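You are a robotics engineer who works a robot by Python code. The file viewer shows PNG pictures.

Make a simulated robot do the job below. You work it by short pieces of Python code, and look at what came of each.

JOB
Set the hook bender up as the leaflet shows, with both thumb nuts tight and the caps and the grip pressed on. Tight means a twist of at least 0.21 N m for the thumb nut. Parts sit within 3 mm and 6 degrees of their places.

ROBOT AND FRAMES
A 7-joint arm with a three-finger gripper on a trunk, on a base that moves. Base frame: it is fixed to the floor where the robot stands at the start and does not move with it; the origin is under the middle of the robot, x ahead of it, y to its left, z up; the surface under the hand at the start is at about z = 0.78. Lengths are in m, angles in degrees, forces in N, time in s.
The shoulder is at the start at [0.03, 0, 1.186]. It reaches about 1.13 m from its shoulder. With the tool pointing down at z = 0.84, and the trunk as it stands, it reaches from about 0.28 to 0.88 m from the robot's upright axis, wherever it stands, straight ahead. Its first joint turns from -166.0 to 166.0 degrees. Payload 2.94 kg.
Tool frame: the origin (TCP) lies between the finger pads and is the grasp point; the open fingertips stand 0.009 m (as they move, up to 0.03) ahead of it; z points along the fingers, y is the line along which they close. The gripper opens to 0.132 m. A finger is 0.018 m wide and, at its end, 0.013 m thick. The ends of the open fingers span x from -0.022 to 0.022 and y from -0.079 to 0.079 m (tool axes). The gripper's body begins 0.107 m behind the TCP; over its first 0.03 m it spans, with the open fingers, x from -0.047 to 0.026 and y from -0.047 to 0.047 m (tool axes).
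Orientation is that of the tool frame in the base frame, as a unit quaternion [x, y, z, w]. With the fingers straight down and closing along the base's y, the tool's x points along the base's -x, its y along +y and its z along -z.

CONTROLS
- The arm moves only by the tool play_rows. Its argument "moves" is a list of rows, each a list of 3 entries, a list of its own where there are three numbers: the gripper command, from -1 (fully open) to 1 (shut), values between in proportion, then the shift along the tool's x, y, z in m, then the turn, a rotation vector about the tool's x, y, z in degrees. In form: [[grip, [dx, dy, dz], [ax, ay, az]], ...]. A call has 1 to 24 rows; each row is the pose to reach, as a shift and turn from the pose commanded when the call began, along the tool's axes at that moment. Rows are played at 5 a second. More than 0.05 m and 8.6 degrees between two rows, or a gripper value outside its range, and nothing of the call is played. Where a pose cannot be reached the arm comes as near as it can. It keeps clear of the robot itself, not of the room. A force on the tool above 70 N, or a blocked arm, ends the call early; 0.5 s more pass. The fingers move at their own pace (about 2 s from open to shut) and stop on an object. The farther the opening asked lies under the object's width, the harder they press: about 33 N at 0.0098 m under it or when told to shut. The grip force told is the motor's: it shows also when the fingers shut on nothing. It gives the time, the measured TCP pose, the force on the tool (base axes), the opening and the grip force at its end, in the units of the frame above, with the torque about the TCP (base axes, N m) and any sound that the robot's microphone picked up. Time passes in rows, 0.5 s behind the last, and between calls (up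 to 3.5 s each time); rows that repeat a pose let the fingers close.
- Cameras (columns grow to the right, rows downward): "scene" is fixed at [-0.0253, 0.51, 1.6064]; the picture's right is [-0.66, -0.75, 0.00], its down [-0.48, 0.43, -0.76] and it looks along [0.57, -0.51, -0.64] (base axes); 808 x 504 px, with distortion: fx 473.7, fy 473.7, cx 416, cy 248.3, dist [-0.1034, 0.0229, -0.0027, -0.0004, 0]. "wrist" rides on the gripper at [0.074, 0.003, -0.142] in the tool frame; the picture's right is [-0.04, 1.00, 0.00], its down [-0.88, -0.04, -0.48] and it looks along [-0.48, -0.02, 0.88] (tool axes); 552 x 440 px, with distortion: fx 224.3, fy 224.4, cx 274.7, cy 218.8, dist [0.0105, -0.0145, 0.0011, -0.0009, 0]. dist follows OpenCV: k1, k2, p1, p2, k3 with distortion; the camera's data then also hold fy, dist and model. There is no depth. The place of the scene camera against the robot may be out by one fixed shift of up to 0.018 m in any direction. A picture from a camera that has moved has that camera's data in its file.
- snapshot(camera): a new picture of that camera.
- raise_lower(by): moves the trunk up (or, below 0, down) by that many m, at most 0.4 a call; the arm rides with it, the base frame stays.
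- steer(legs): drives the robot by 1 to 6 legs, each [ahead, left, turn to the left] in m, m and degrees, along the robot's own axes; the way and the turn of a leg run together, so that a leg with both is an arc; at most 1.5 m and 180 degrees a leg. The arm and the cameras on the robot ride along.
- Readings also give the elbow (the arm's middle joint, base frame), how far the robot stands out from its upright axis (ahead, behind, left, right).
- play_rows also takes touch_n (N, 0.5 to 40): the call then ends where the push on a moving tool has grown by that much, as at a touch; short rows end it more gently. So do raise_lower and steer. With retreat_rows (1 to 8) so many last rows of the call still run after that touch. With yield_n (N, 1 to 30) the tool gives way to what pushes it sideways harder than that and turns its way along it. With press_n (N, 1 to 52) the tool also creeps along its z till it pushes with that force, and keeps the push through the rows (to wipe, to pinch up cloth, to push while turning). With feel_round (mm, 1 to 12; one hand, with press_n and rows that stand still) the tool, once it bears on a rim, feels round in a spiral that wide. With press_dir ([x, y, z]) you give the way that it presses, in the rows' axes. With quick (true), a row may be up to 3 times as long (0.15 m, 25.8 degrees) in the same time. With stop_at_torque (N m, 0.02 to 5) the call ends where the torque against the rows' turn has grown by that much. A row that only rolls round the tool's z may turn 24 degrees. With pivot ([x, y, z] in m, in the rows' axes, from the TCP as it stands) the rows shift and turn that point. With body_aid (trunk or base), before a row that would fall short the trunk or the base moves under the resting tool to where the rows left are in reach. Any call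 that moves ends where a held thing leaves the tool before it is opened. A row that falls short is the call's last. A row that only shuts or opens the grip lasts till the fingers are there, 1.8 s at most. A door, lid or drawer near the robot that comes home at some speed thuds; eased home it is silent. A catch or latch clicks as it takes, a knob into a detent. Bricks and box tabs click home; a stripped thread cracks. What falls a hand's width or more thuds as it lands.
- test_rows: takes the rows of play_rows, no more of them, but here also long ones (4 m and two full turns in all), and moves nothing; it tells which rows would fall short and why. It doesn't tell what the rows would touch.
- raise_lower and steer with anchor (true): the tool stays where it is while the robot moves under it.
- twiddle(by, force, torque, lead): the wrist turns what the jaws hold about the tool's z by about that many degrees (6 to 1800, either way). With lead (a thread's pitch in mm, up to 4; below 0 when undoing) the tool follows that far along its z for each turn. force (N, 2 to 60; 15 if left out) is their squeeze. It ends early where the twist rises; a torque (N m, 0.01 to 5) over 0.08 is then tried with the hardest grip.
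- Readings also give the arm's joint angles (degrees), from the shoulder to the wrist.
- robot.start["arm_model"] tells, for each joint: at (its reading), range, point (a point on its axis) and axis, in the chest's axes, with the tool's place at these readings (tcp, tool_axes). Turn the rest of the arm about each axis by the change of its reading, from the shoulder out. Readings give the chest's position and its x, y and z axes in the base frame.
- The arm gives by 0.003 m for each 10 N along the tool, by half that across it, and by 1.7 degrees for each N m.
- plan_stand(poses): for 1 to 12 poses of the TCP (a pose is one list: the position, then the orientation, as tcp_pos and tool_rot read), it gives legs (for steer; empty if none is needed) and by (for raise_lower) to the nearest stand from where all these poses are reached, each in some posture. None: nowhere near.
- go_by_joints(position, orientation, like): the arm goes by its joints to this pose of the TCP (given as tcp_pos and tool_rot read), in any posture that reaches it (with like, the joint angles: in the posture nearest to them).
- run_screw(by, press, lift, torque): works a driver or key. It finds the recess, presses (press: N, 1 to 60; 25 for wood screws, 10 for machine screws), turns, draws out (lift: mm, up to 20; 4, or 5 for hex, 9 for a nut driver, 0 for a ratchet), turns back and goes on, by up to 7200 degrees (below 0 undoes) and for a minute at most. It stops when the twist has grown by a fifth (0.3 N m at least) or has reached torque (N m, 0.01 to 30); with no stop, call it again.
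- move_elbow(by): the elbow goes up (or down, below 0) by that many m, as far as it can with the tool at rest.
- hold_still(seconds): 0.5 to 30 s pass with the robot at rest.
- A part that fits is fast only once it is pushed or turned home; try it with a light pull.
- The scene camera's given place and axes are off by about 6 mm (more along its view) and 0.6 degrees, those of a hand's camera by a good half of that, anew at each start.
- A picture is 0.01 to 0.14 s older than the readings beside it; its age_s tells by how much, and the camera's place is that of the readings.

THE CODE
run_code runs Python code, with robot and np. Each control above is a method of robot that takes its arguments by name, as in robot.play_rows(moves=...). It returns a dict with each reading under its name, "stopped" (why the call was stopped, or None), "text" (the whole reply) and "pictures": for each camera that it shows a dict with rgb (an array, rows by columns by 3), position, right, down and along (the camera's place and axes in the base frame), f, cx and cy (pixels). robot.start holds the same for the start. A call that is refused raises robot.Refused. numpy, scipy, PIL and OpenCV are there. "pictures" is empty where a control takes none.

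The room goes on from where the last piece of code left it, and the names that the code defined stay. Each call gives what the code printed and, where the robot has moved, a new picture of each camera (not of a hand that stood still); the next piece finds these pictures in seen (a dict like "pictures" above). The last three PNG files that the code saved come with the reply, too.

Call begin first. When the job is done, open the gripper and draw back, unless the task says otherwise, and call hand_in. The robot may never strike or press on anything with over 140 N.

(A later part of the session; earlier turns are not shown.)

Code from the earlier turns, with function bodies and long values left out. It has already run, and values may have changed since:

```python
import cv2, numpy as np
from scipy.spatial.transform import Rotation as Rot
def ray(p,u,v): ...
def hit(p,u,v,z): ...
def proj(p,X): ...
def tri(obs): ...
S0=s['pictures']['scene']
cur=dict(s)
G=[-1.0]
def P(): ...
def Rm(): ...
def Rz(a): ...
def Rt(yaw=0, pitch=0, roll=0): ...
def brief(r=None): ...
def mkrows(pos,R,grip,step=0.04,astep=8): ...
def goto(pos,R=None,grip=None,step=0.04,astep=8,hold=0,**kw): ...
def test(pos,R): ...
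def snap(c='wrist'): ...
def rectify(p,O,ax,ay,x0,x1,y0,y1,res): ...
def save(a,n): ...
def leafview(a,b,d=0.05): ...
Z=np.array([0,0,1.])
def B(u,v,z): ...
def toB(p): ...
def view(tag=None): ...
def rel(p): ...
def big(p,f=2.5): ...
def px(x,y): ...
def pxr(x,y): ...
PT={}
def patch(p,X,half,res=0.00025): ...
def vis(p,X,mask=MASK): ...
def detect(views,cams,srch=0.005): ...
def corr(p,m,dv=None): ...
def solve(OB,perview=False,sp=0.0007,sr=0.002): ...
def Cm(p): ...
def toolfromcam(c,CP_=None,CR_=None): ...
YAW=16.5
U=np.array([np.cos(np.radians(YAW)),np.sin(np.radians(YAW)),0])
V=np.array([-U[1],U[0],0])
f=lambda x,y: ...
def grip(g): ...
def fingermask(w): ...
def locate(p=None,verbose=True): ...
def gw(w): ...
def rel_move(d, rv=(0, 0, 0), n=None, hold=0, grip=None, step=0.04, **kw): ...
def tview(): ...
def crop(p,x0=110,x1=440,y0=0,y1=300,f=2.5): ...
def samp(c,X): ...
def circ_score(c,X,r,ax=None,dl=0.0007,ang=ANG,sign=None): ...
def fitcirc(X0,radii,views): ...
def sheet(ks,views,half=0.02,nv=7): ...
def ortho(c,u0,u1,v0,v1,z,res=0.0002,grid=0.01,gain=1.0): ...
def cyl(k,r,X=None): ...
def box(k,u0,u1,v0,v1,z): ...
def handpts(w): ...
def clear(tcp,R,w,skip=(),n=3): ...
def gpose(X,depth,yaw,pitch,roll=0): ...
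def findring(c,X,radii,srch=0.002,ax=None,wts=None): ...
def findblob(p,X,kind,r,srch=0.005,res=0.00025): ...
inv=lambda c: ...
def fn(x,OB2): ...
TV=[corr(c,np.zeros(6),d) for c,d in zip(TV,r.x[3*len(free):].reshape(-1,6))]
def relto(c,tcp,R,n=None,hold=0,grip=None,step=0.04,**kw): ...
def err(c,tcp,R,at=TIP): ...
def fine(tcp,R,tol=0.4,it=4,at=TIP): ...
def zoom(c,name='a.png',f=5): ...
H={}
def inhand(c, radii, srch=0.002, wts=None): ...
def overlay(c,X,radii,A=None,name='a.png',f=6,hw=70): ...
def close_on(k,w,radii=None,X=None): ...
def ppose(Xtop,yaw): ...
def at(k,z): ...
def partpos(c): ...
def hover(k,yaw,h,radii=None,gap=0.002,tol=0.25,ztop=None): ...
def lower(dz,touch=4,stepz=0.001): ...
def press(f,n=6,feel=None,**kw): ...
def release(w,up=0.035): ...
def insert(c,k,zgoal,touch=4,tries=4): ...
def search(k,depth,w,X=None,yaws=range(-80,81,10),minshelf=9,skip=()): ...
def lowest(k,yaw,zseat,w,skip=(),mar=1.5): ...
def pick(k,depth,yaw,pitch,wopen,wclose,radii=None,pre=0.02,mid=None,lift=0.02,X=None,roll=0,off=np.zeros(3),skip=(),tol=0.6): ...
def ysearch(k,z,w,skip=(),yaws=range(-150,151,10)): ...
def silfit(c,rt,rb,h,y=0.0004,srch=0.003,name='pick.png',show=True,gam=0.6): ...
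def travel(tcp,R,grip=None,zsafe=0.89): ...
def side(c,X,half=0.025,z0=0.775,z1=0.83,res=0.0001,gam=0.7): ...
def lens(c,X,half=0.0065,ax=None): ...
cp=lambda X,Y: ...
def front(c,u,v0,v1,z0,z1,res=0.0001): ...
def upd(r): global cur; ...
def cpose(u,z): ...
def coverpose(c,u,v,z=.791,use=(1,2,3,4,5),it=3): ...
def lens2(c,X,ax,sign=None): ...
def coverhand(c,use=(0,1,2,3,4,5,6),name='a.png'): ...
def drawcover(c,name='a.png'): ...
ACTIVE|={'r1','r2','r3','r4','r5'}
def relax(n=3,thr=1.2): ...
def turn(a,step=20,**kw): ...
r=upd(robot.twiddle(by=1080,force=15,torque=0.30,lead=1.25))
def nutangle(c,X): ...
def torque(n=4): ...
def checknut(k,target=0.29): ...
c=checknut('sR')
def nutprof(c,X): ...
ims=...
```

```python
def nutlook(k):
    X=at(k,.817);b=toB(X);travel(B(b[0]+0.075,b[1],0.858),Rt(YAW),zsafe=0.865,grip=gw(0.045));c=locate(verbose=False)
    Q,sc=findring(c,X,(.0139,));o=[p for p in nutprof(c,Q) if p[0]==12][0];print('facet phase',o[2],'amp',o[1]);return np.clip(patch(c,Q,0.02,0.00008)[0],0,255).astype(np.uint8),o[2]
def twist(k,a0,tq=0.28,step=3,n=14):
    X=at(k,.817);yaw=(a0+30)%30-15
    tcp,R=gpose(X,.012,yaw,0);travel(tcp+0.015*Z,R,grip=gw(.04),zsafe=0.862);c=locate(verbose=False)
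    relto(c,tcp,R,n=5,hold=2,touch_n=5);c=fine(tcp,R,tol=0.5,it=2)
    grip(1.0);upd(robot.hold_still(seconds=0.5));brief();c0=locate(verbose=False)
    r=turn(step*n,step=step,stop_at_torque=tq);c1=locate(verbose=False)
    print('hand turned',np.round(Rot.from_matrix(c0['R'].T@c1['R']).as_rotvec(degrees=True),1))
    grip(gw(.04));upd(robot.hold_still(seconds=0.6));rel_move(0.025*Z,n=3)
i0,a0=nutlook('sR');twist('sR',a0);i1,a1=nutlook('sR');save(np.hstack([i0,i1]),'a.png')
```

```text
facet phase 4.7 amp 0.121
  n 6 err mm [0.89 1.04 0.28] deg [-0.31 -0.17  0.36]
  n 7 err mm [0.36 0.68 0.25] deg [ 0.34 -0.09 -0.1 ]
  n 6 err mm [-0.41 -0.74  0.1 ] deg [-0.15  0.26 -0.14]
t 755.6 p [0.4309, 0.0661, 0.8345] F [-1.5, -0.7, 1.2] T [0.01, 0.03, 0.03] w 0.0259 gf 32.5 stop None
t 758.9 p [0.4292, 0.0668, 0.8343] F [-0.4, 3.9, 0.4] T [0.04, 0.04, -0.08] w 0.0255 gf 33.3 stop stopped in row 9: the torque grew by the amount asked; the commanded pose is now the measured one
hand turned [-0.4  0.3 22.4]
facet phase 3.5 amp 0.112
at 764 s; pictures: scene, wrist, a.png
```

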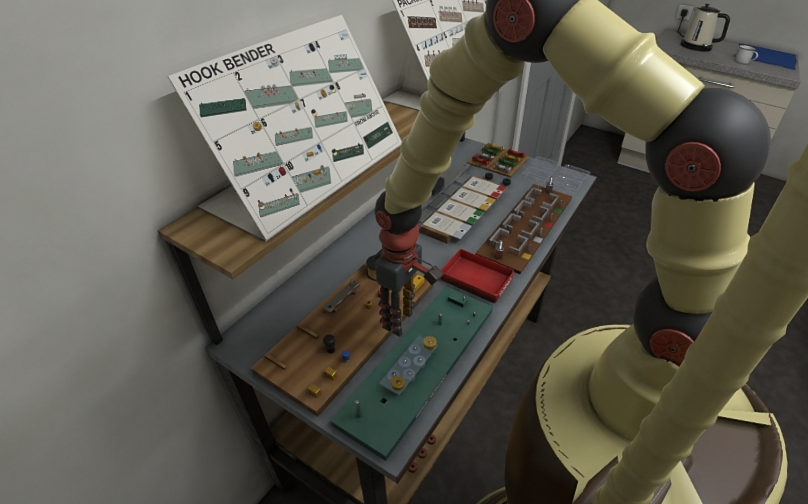

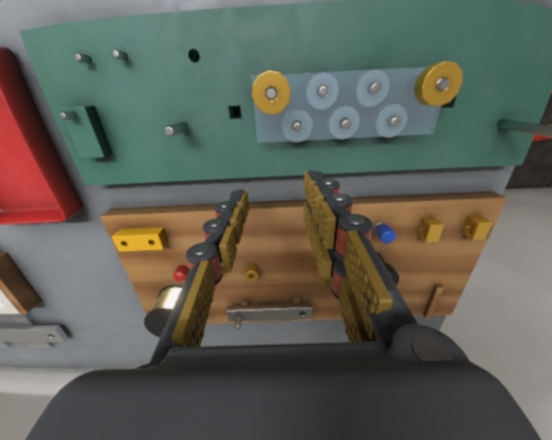

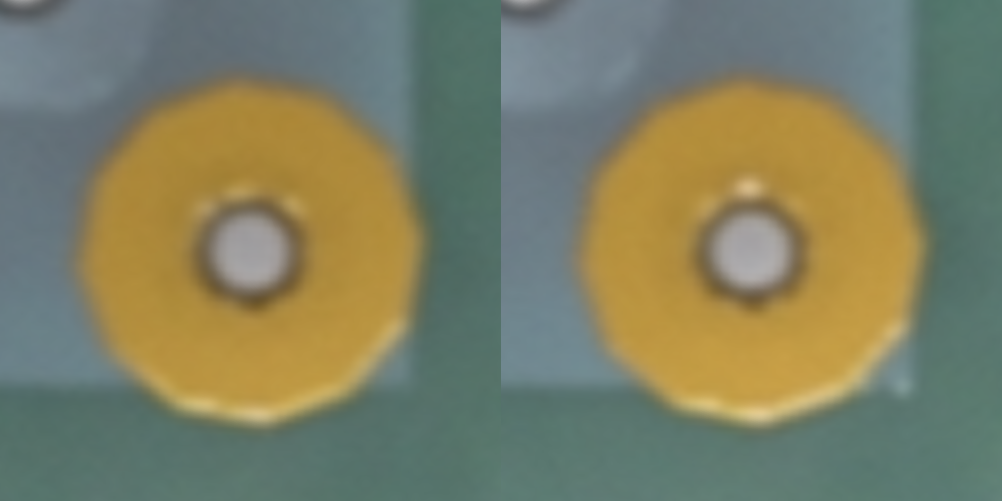

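```python
i0,b0=nutlook('sL');twist('sL',b0,tq=0.32,step=4,n=12);i1,b1=nutlook('sL');save(np.hstack([i0,i1]),'a.png')
```

```text
facet phase 5.6 amp 0.131
  n 8 err mm [-0.3  -0.71 -0.26] deg [-0.25 -0.12  0.03]
  n 7 err mm [ 0.03 -0.06  0.19] deg [ 0.52 -0.09  0.08]
t 774.6 p [0.3968, 0.1804, 0.8344] F [1.4, -0.9, 0.3] T [0.0, -0.05, 0.04] w 0.0266 gf 33.4 stop None
t 778.5 p [0.3957, 0.1812, 0.8343] F [-2.0, 0.5, -0.3] T [0.03, 0.12, -0.15] w 0.026 gf 32.3 stop stopped in row 12: the torque grew by the amount asked; the commanded pose is now the measured one
hand turned [-0.2  1.  38.5]
facet phase 18.4 amp 0.095
at 784 s; pictures: scene, wrist, a.png
```

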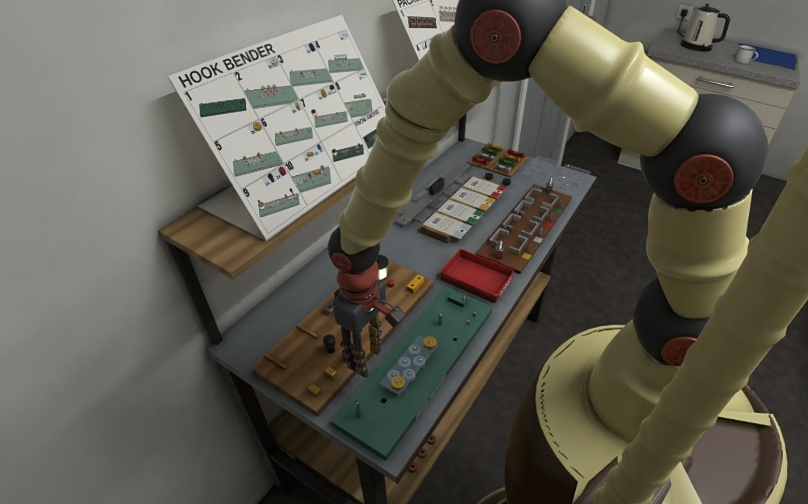

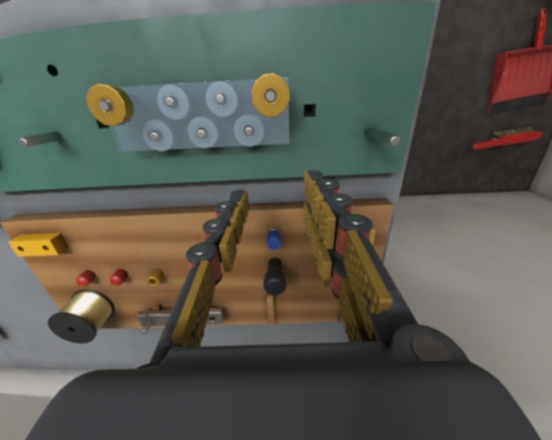

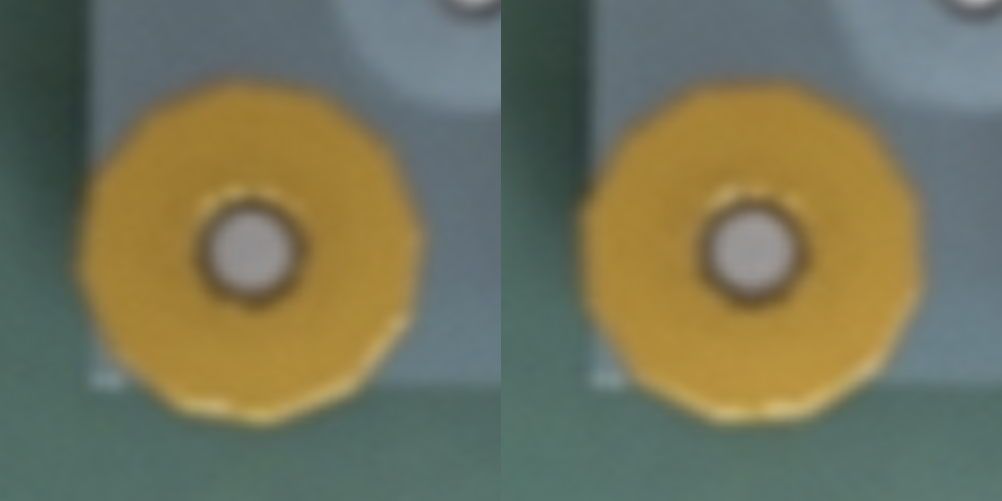

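```python
twist('sR',a1,tq=0.32,step=4,n=14);i2,a2=nutlook('sR');cyl('NB_',.0142,at('sR',.817))
c=locate()
GV=[]
for (u,v,z,yw,pt) in [(0.64,0.13,0.865,0,12),(0.60,0.06,0.87,-70,0),(0.58,0.13,0.87,80,25)]:
    r=goto(B(u,v,z+0.02),Rt(YAW+yw,pt),grip=gw(0.08));goto(B(u,v,z),hold=3);GV.append(locate())
save(np.vstack([ortho(GV[0],0.54,0.60,0.04,0.18,0.80,res=0.0001),ortho(GV[2],0.54,0.60,0.04,0.18,0.80,res=0.0001)]),'a.png')
save(np.vstack([np.hstack([side(q,PT[k],z0=.77,z1=.82) for k in('GA','GB','blue')]) for q in(GV[2],TV[3],S0)]),'b.png')
```

```text
n 7 err mm [0.85 0.22 0.06] deg [-0.14 -0.11  0.11]
  n 7 err mm [-0.25 -1.04  0.02] deg [-0.2  -0.17 -0.41]
  n 7 err mm [-0.09 -0.09  0.56] deg [0.21 0.24 0.11]
t 792.5 p [0.4301, 0.064, 0.8344] F [0.8, -2.5, 0.9] T [-0.01, -0.01, -0.02] w 0.0263 gf 33.3 stop None
t 794.8 p [0.4289, 0.0667, 0.8355] F [-1.9, 0.0, 0.4] T [0.03, 0.03, -0.1] w 0.0255 gf 33.1 stop stopped in row 7: the torque grew by the amount asked; the commanded pose is now the measured one
hand turned [-0.1  0.5 23. ]
facet phase 2.1 amp 0.113
loc n=11 rms=0.16 [ 0.5058 -0.0591  0.859 ] read [ 0.5058 -0.0581  0.8577] rot [-0.21 -0.39 -0.07]
loc n=1 rms=0.02 [0.6401 0.13   0.8648] read [0.6404 0.1302 0.8648] rot [  0.03 -11.66   0.22]
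loc n=8 rms=0.15 [0.6    0.0612 0.872 ] read [0.6001 0.0613 0.8716] rot [ 0.04 -0.26 69.8 ]
loc n=1 rms=0.01 [0.579  0.1301 0.8706] read [0.5793 0.1304 0.8704] rot [-17.68 -20.62 -78.38]
at 812 s; pictures: scene, wrist, a.png, b.png
```

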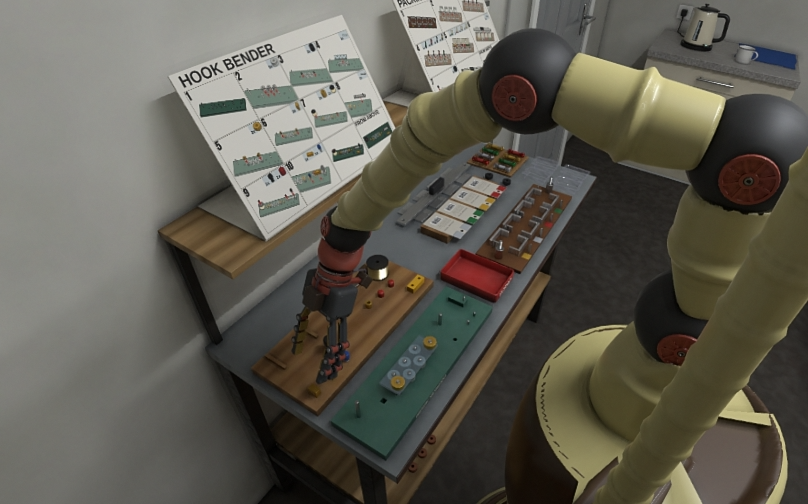

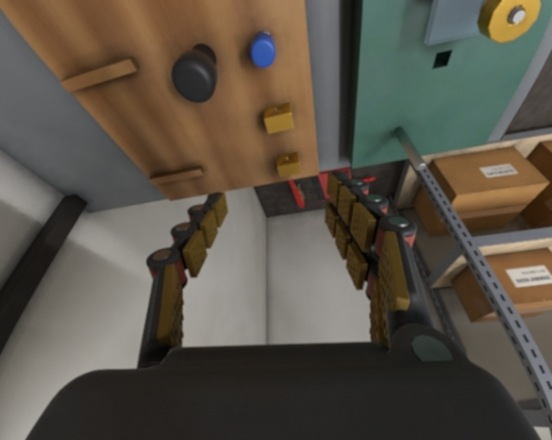

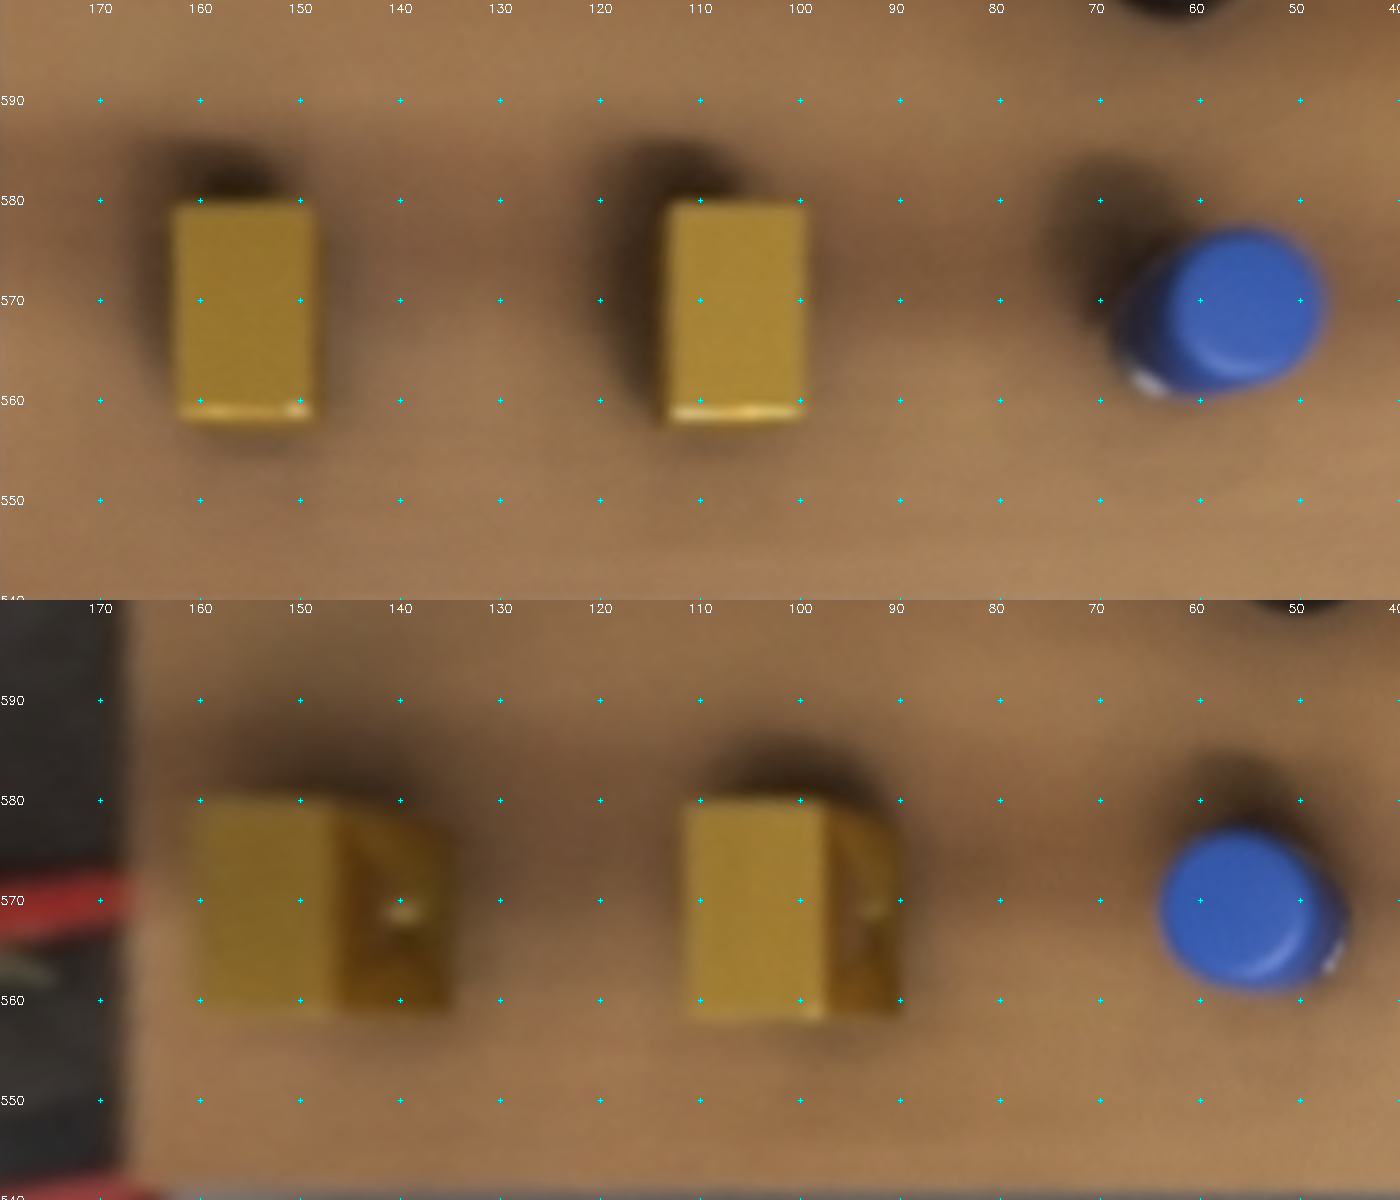

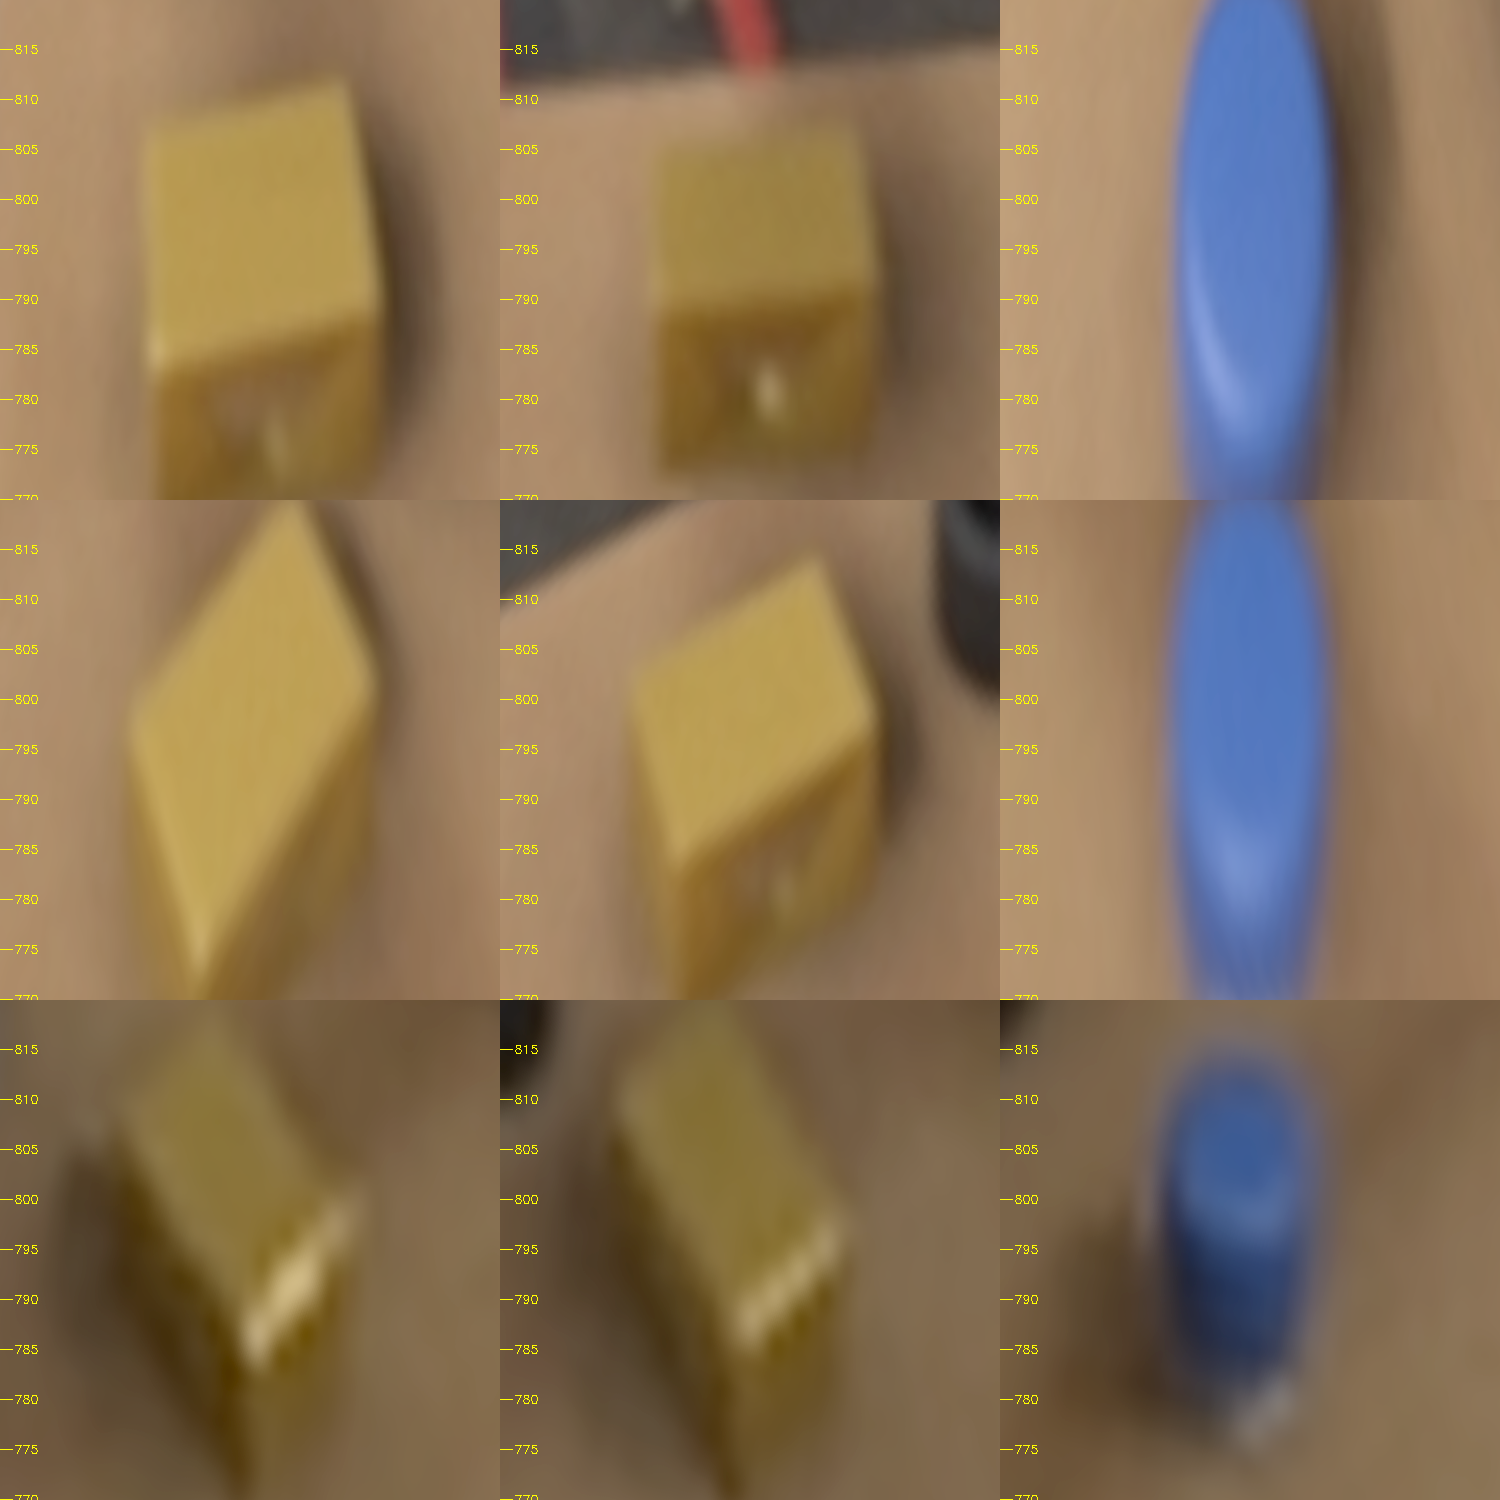

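```python
PT['GA']=B(.5694,.106,.7977);PT['GB']=B(.5694,.1559,.7977)
ACTIVE-={'NA','NB','studL','studR'}
def edgefit(c,half,ylen,srch=0.003,name='pick.png',show=True,apply=True):
    # top face edges across tool x
    A=c['R']@H['R'];ax=A[:,2];xh=c['R'][:,0]-ax*(ax@c['R'][:,0]);xh/=np.linalg.norm(xh);yh=np.cross(xh,ax)*np.sign(np.cross(xh,ax)@c['R'][:,1])
    X0=c['t']+c['R']@H['p'];ds=np.arange(-srch,srch,0.0001);ys=np.linspace(-ylen*.7,ylen*.7,15);out=[]
    for sg in(-1,1):
        sc=[np.linalg.norm(samp(c,X0+(sg*half+d-.0006)*xh+ys[:,None]*yh)-samp(c,X0+(sg*half+d+.0006)*xh+ys[:,None]*yh),axis=1).mean() for d in ds]
        out.append((ds[np.argmax(sc)],max(sc)))
    d=(out[0][0]+out[1][0])/2
    if apply: H['p']=c['R'].T@(X0+d*xh-c['t'])
    print('  edges far %.1f (%.0f) near %.1f (%.0f)'%(out[0][0]*1e3,out[0][1],out[1][0]*1e3,out[1][1]),'in hand',np.round(H['p']*1e3,2))
    X=c['t']+c['R']@H['p'];u,v=proj(c,X)[0];hw=40;f=11;x0,y0=int(u)-hw,int(v)-hw
    im=cv2.resize(c['rgb'][y0:y0+2*hw,x0:x0+2*hw],None,fx=f,fy=f,interpolation=cv2.INTER_CUBIC);im=(255*(im/255.)**.7).astype(np.uint8)
    for q in proj(c,np.array([X+a*half*xh+b*ylen*yh for a in(-1,1) for b in np.linspace(-1,1,9)])): cv2.circle(im,(int(round((q[0]-x0+.5)*f-.5)),int(round((q[1]-y0+.5)*f-.5))),2,(0,255,0),-1)
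    save(im,name)
goto(B(0.55,0.12,0.90),Rt(YAW+30,0));goto(B(0.55,0.12,0.90),Rt(YAW-90,0),grip=gw(0.034))
c=pick('GB',.013,-90,0,.034,.014,None,off=0.0046*V,lift=0.026)
H['p'][1]=0;edgefit(c,.007,.011)
```

```text
GB ([(26.8, 'GA'), (54.8, 'rail1'), (66.3, 'spoolpin')], 'floor', 4.3, 'shelf', 50.6)
  n 2 err mm [-1.63  0.11 -0.7 ] deg [ 0.17 -0.09  0.47]
  n 2 err mm [1.16 0.28 1.08] deg [ 0.09 -0.17 -0.04]
  n 2 err mm [-0.42  0.34 -1.25] deg [-0.4   0.35 -0.03]
  n 2 err mm [-0.84 -0.07  0.25] deg [ 0.29 -0.19  0.04]
  n 2 err mm [ 0.85 -0.18 -0.16] deg [-0.1   0.19  0.1 ]
  n 2 err mm [0.38 0.11 0.03] deg [ 0.24 -0.17 -0.05]
  at grasp (array([-0.6322, -0.2254,  0.3321]), array([ 0.1571, -0.1555, -0.0106]))
t 829.7 p [0.5001, 0.3148, 0.8145] F [-0.5, 0.2, 0.1] T [-0.02, 0.02, -0.03] w 0.0219 gf 19.7 stop None
loc n=2 rms=0.16 [0.5692 0.1601 0.8147] read [0.5689 0.1598 0.8145] rot [ 0.11  0.03 90.07]
  expected mm [-4.16  0.22 17.02]
t 831.4 p [0.4992, 0.3156, 0.8388] F [0.4, 0.0, -0.6] T [-0.02, 0.02, -0.03] w 0.0219 gf 19.0 stop None
  edges far 0.1 (13) near 0.9 (14) in hand [-3.66  0.   17.02]
at 831 s; pictures: scene, wrist, pick.png
```

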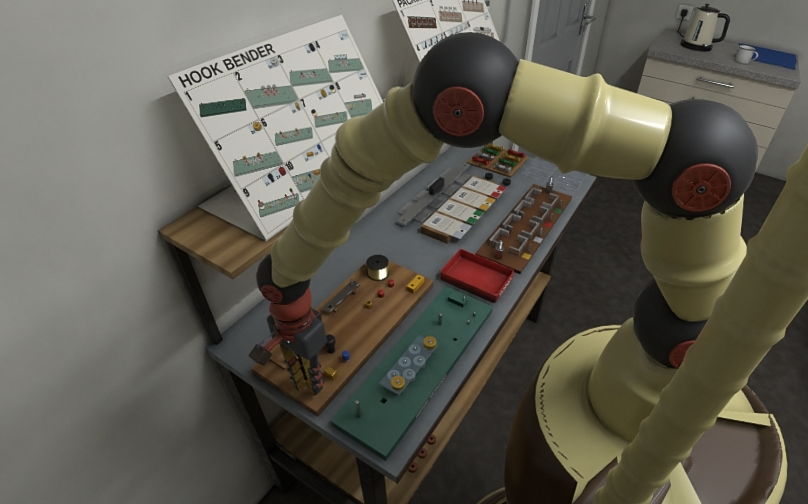

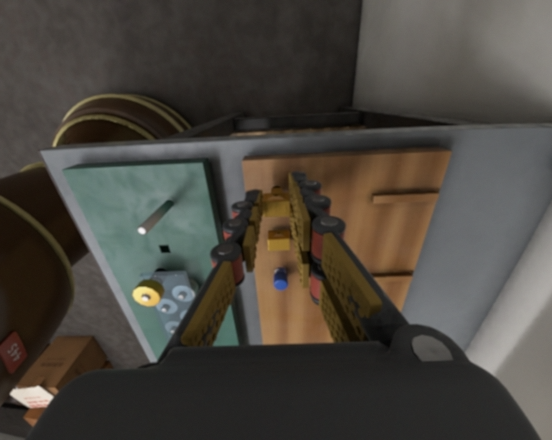

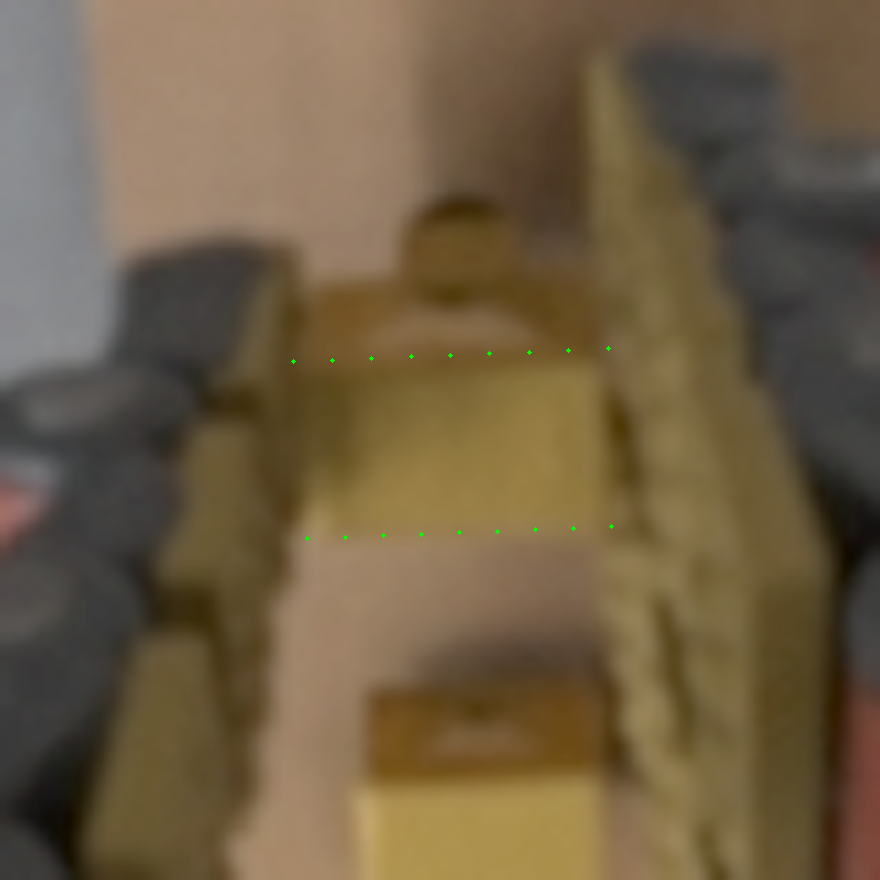

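```python
H['p'][0]=-0.0039
tcp,R=ppose(at('sqL',0.838),0);travel(tcp,R);c=fine(tcp,R,tol=0.4,it=2);edgefit(c,.007,.011,apply=False)
S=snap('scene')
X=c['t']+c['R']@H['p']
a=rectify(c,X+0.0048*V-X[2]*Z,U,Z,-.02,.02,0.785,0.845,0.0001)
for z in np.arange(0.79,0.845,0.005):
    j=int((0.845-z)/0.0001);cv2.putText(a,'%d'%round(z*1e3),(2,j+4),0,0.4,(255,255,0),1)
b=ortho(c,0.41,0.48,0.05,0.13,0.801,res=0.0001)
save(np.hstack([np.pad(a,((0,len(b)-len(a)),(0,0),(0,0))),b]),'a.png');print(toB(X))
```

```text
n 4 err mm [ 0.98 -0.56  0.11] deg [-0.04 -0.06  0.15]
  n 3 err mm [ 0.37 -0.11  0.28] deg [-0.04  0.03  0.17]
  edges far -0.1 (40) near -0.9 (25) in hand [-3.9   0.   17.02]
[0.4447 0.0938 0.8383]
at 835 s; pictures: scene, wrist, pick.png, a.png
```

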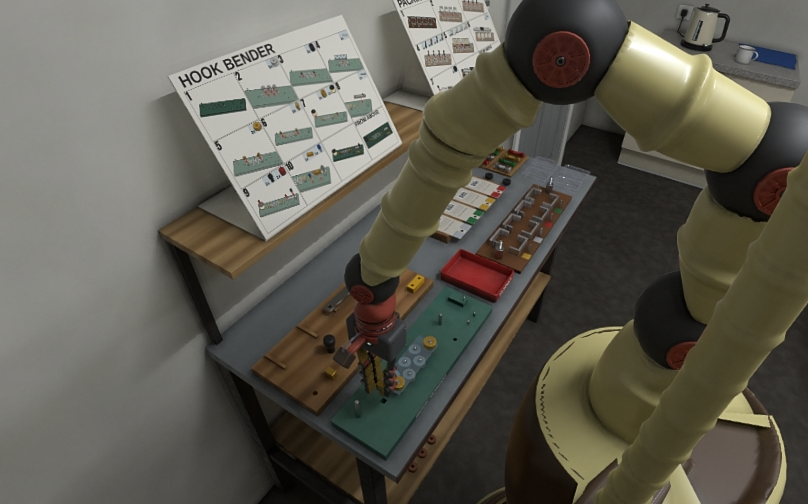

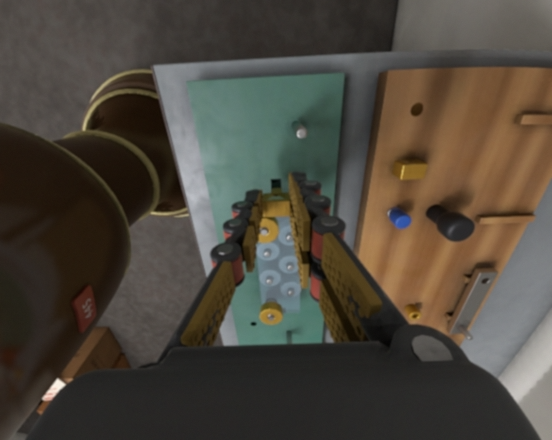

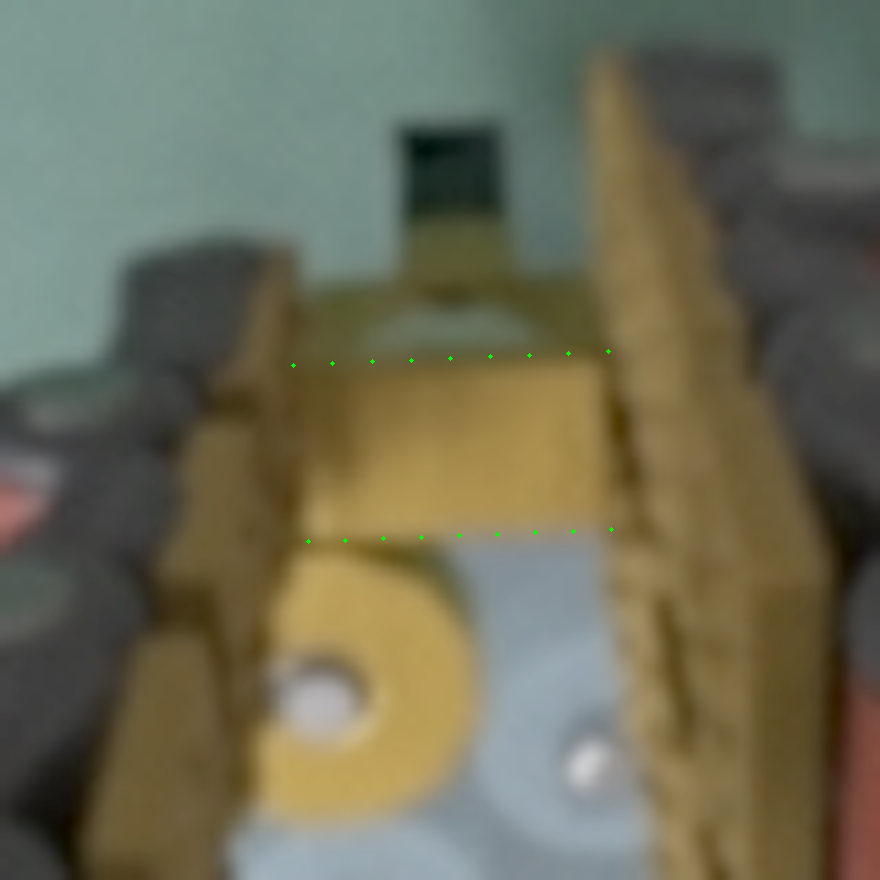

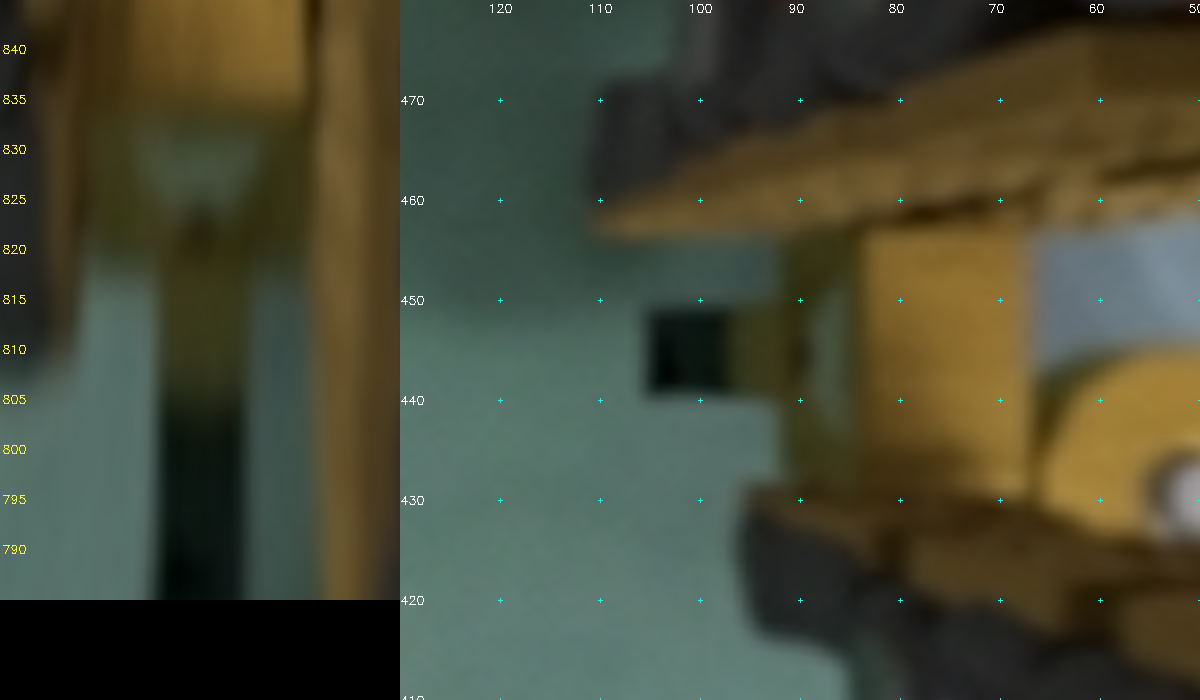

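```python
H['p'][0]=-0.0041
tcp,R=ppose(at('sqL',0.8185),0);relto(c,tcp,R,n=8,hold=2,touch_n=3);c=fine(tcp,R,tol=0.3,it=4,at=0.05)
c=insert(c,'sqL',0.7975,touch=4,tries=3);edgefit(c,.007,.011,apply=False)
```

```text
n 4 err mm [-0.2  -0.43 -0.51] deg [-0.08  0.03 -0.52]
  n 5 err mm [ 0.01  0.67 -0.84] deg [ 0.22 -0.33  0.15]
  n 5 err mm [0.37 0.35 0.93] deg [-0.22  0.12  0.15]
  n 5 err mm [-1.03 -0.84 -0.17] deg [ 0.06 -0.16 -0.31]
  n 4 err mm [ 1.4  -0.01  0.55] deg [ 0.04 -0.05  0.1 ]
t 846.5 p [0.3986, 0.2198, 0.8133] F [-1.1, -0.7, 1.3] T [-0.07, 0.08, 0.01] w 0.0219 gf 20.2 stop stopped in row 23: the force on the tool changed by as much as was asked; the commanded pose now lies on the row's line, as far along as the tool got
  part top [0.4446 0.094  0.7987] n 4
t 847.8 p [0.3984, 0.2193, 0.8133] F [0.4, 1.0, 1.8] T [0.0, -0.02, 0.01] w 0.0219 gf 19.6 stop None
  part top [0.4445 0.0935 0.7983] n 5
  edges far -0.2 (62) near -0.4 (38) in hand [-4.1   0.   17.02]
at 848 s; pictures: scene, wrist, pick.png
```

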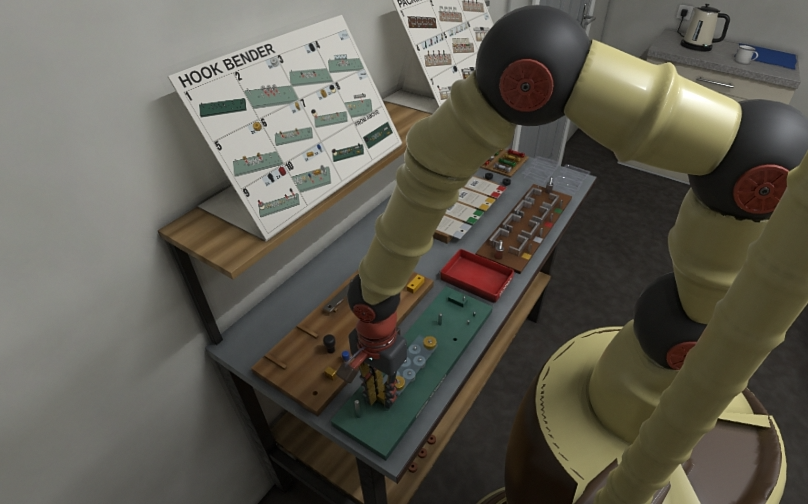

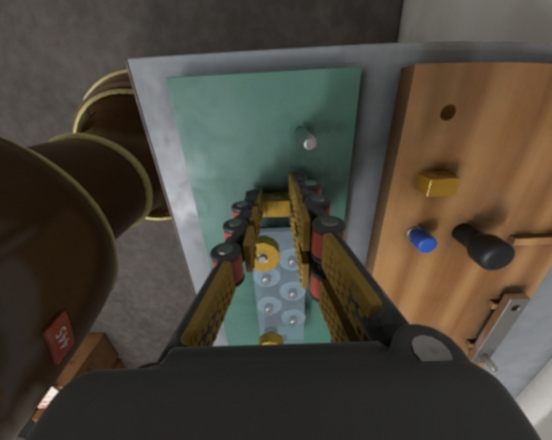

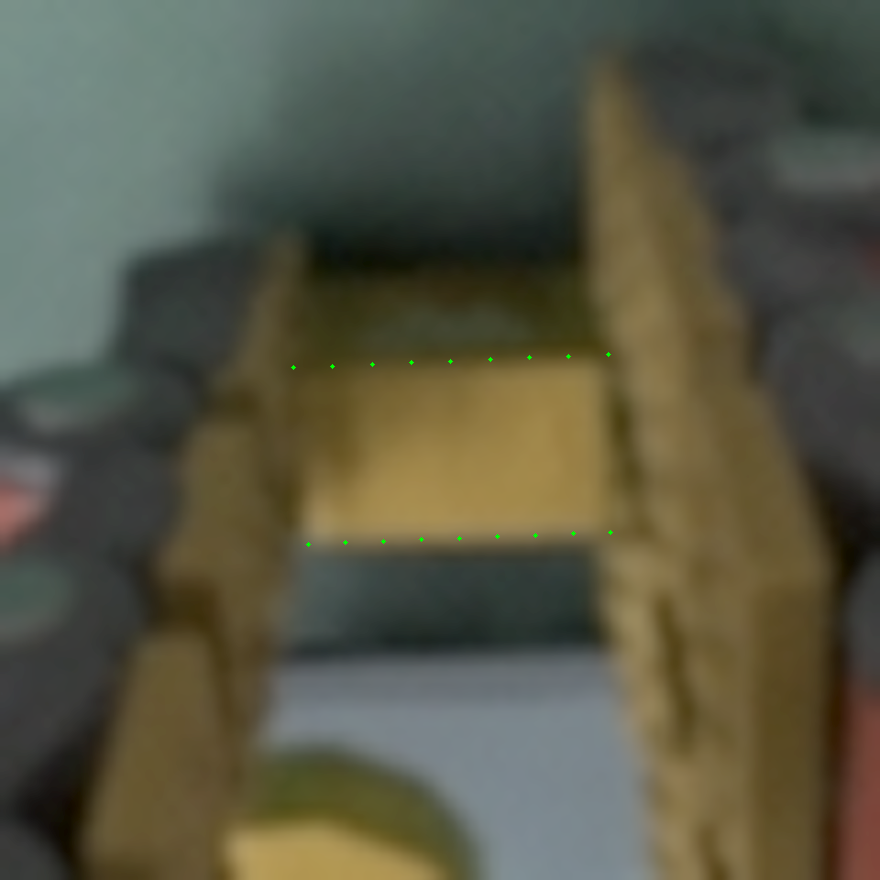

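```python
release(0.030,up=0.04);ACTIVE.discard('sqL');box('GB_',.4334,.4554,.0869,.1009,.7984)
c=pick('GA',.013,-90,0,.034,.014,None,off=-0.005*V,lift=0.026,tol=0.8)
H['p'][1]=0;edgefit(c,.007,.011,apply=False)
tcp,R=ppose(at('sqR',0.838),0);travel(tcp,R);ACTIVE.discard('sqR');c=locate();edgefit(c,.007,.011,apply=False)
print(clear(*ppose(at('sqR',0.7984),0),0.03))
```

```text
t 850.7 p [0.3964, 0.2199, 0.8541] F [0.7, 0.1, 0.5] T [0.0, -0.02, -0.02] w 0.0298 gf 0.0 stop None
GA ([(12.1, 'grip'), (21.3, 'blue'), (57.1, 'rail1')], 'floor', 4.3, 'shelf', 50.6)
  n 1 err mm [0.97 1.07 0.37] deg [ 0.13 -0.2   0.  ]
  n 1 err mm [ 0.62  0.03 -0.05] deg [ 0.2  -0.11  0.03]
  n 1 err mm [ 0.45 -0.51  0.49] deg [ 0.11 -0.14 -0.02]
  at grasp (array([-1.0553, -0.7201, -1.1447]), array([-0.2466,  0.1708,  0.0114]))
t 859.7 p [0.5182, 0.2577, 0.8128] F [-0.1, 0.5, -0.6] T [0.02, 0.0, -0.01] w 0.022 gf 19.9 stop None
loc n=1 rms=0.02 [0.5694 0.1006 0.8136] read [0.5701 0.0999 0.8128] rot [ 0.6   0.29 90.  ]
  expected mm [ 5.42  0.11 15.84]
t 861.5 p [0.5178, 0.2574, 0.8393] F [-0.2, -0.8, -1.5] T [0.0, 0.0, -0.03] w 0.022 gf 19.5 stop None
  edges far 0.7 (34) near 0.7 (17) in hand [ 5.42  0.   15.84]
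loc n=4 rms=0.21 [ 0.444  -0.0958  0.8562] read [ 0.4436 -0.0963  0.8567] rot [ 0.52  0.39 90.05]
  edges far 0.7 (47) near 0.6 (37) in hand [ 5.42  0.   15.84]
([(2.3, 'cover_'), (15.1, 'NB_'), (16.6, 'pivot')], 'floor', 3.8, 'shelf', 172.8)
at 865 s; pictures: scene, wrist, pick.png
```

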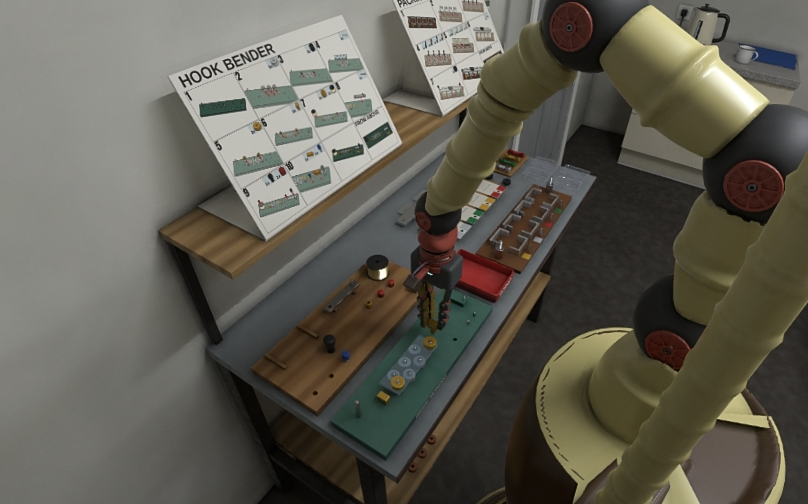

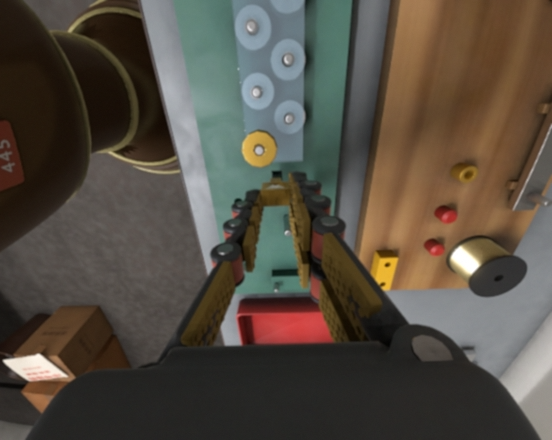

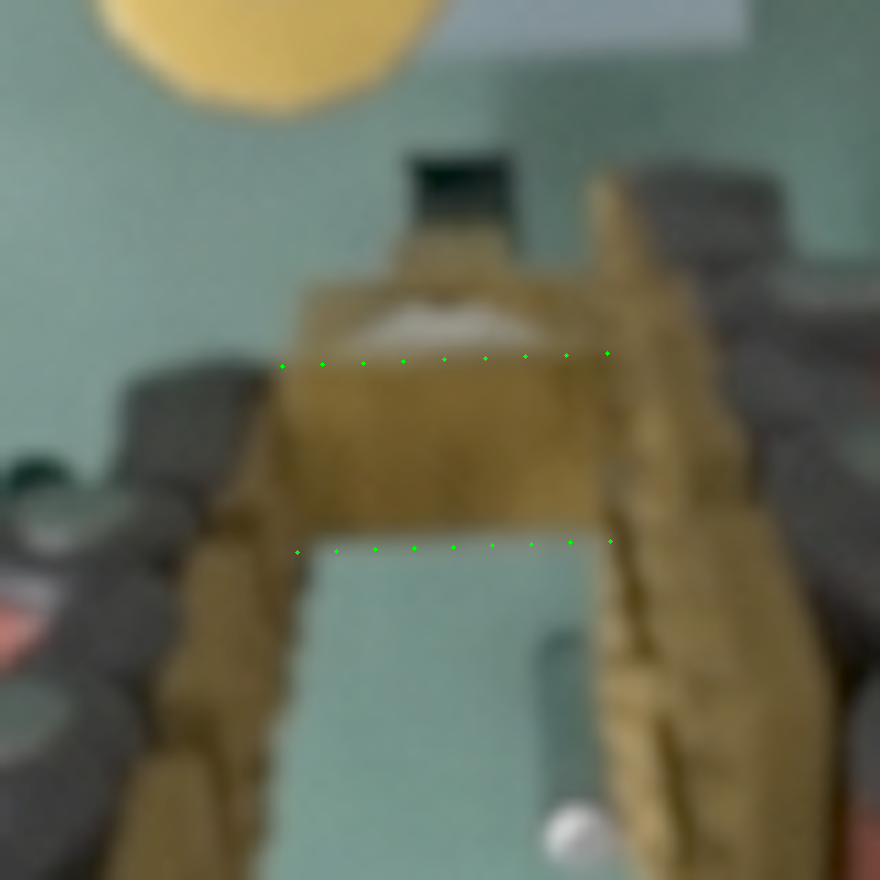

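```python
H['p']+=np.array([0.0004,0,0.0006])
tcp,R=ppose(at('sqR',0.8185),0);relto(c,tcp,R,n=8,hold=2,touch_n=3);c=fine(tcp,R,tol=0.4,it=3,at=0.05)
c=insert(c,'sqR',0.7975,touch=4,tries=3);edgefit(c,.007,.011,apply=False)
```

```text
n 3 err mm [ 0.7   0.46 -0.01] deg [ 0.1  -0.09 -0.1 ]
  n 3 err mm [ 0.01 -0.08  0.51] deg [-0.36  0.36 -0.17]
t 870.1 p [0.4552, 0.031, 0.8303] F [0.1, 0.0, -1.8] T [-0.05, 0.0, 0.02] w 0.022 gf 20.2 stop stopped in row 7: the force on the tool changed by as much as was asked; the commanded pose now lies on the row's line, as far along as the tool got
  part top [ 0.4443 -0.0934  0.8132] n 3
t 874.6 p [0.4545, 0.0342, 0.8147] F [-0.1, 0.0, -0.7] T [0.01, 0.01, 0.0] w 0.022 gf 20.0 stop None
  part top [ 0.4453 -0.091   0.798 ] n 3
  edges far -0.0 (30) near 2.6 (13) in hand [ 5.82  0.   16.44]
at 875 s; pictures: scene, wrist, pick.png
```

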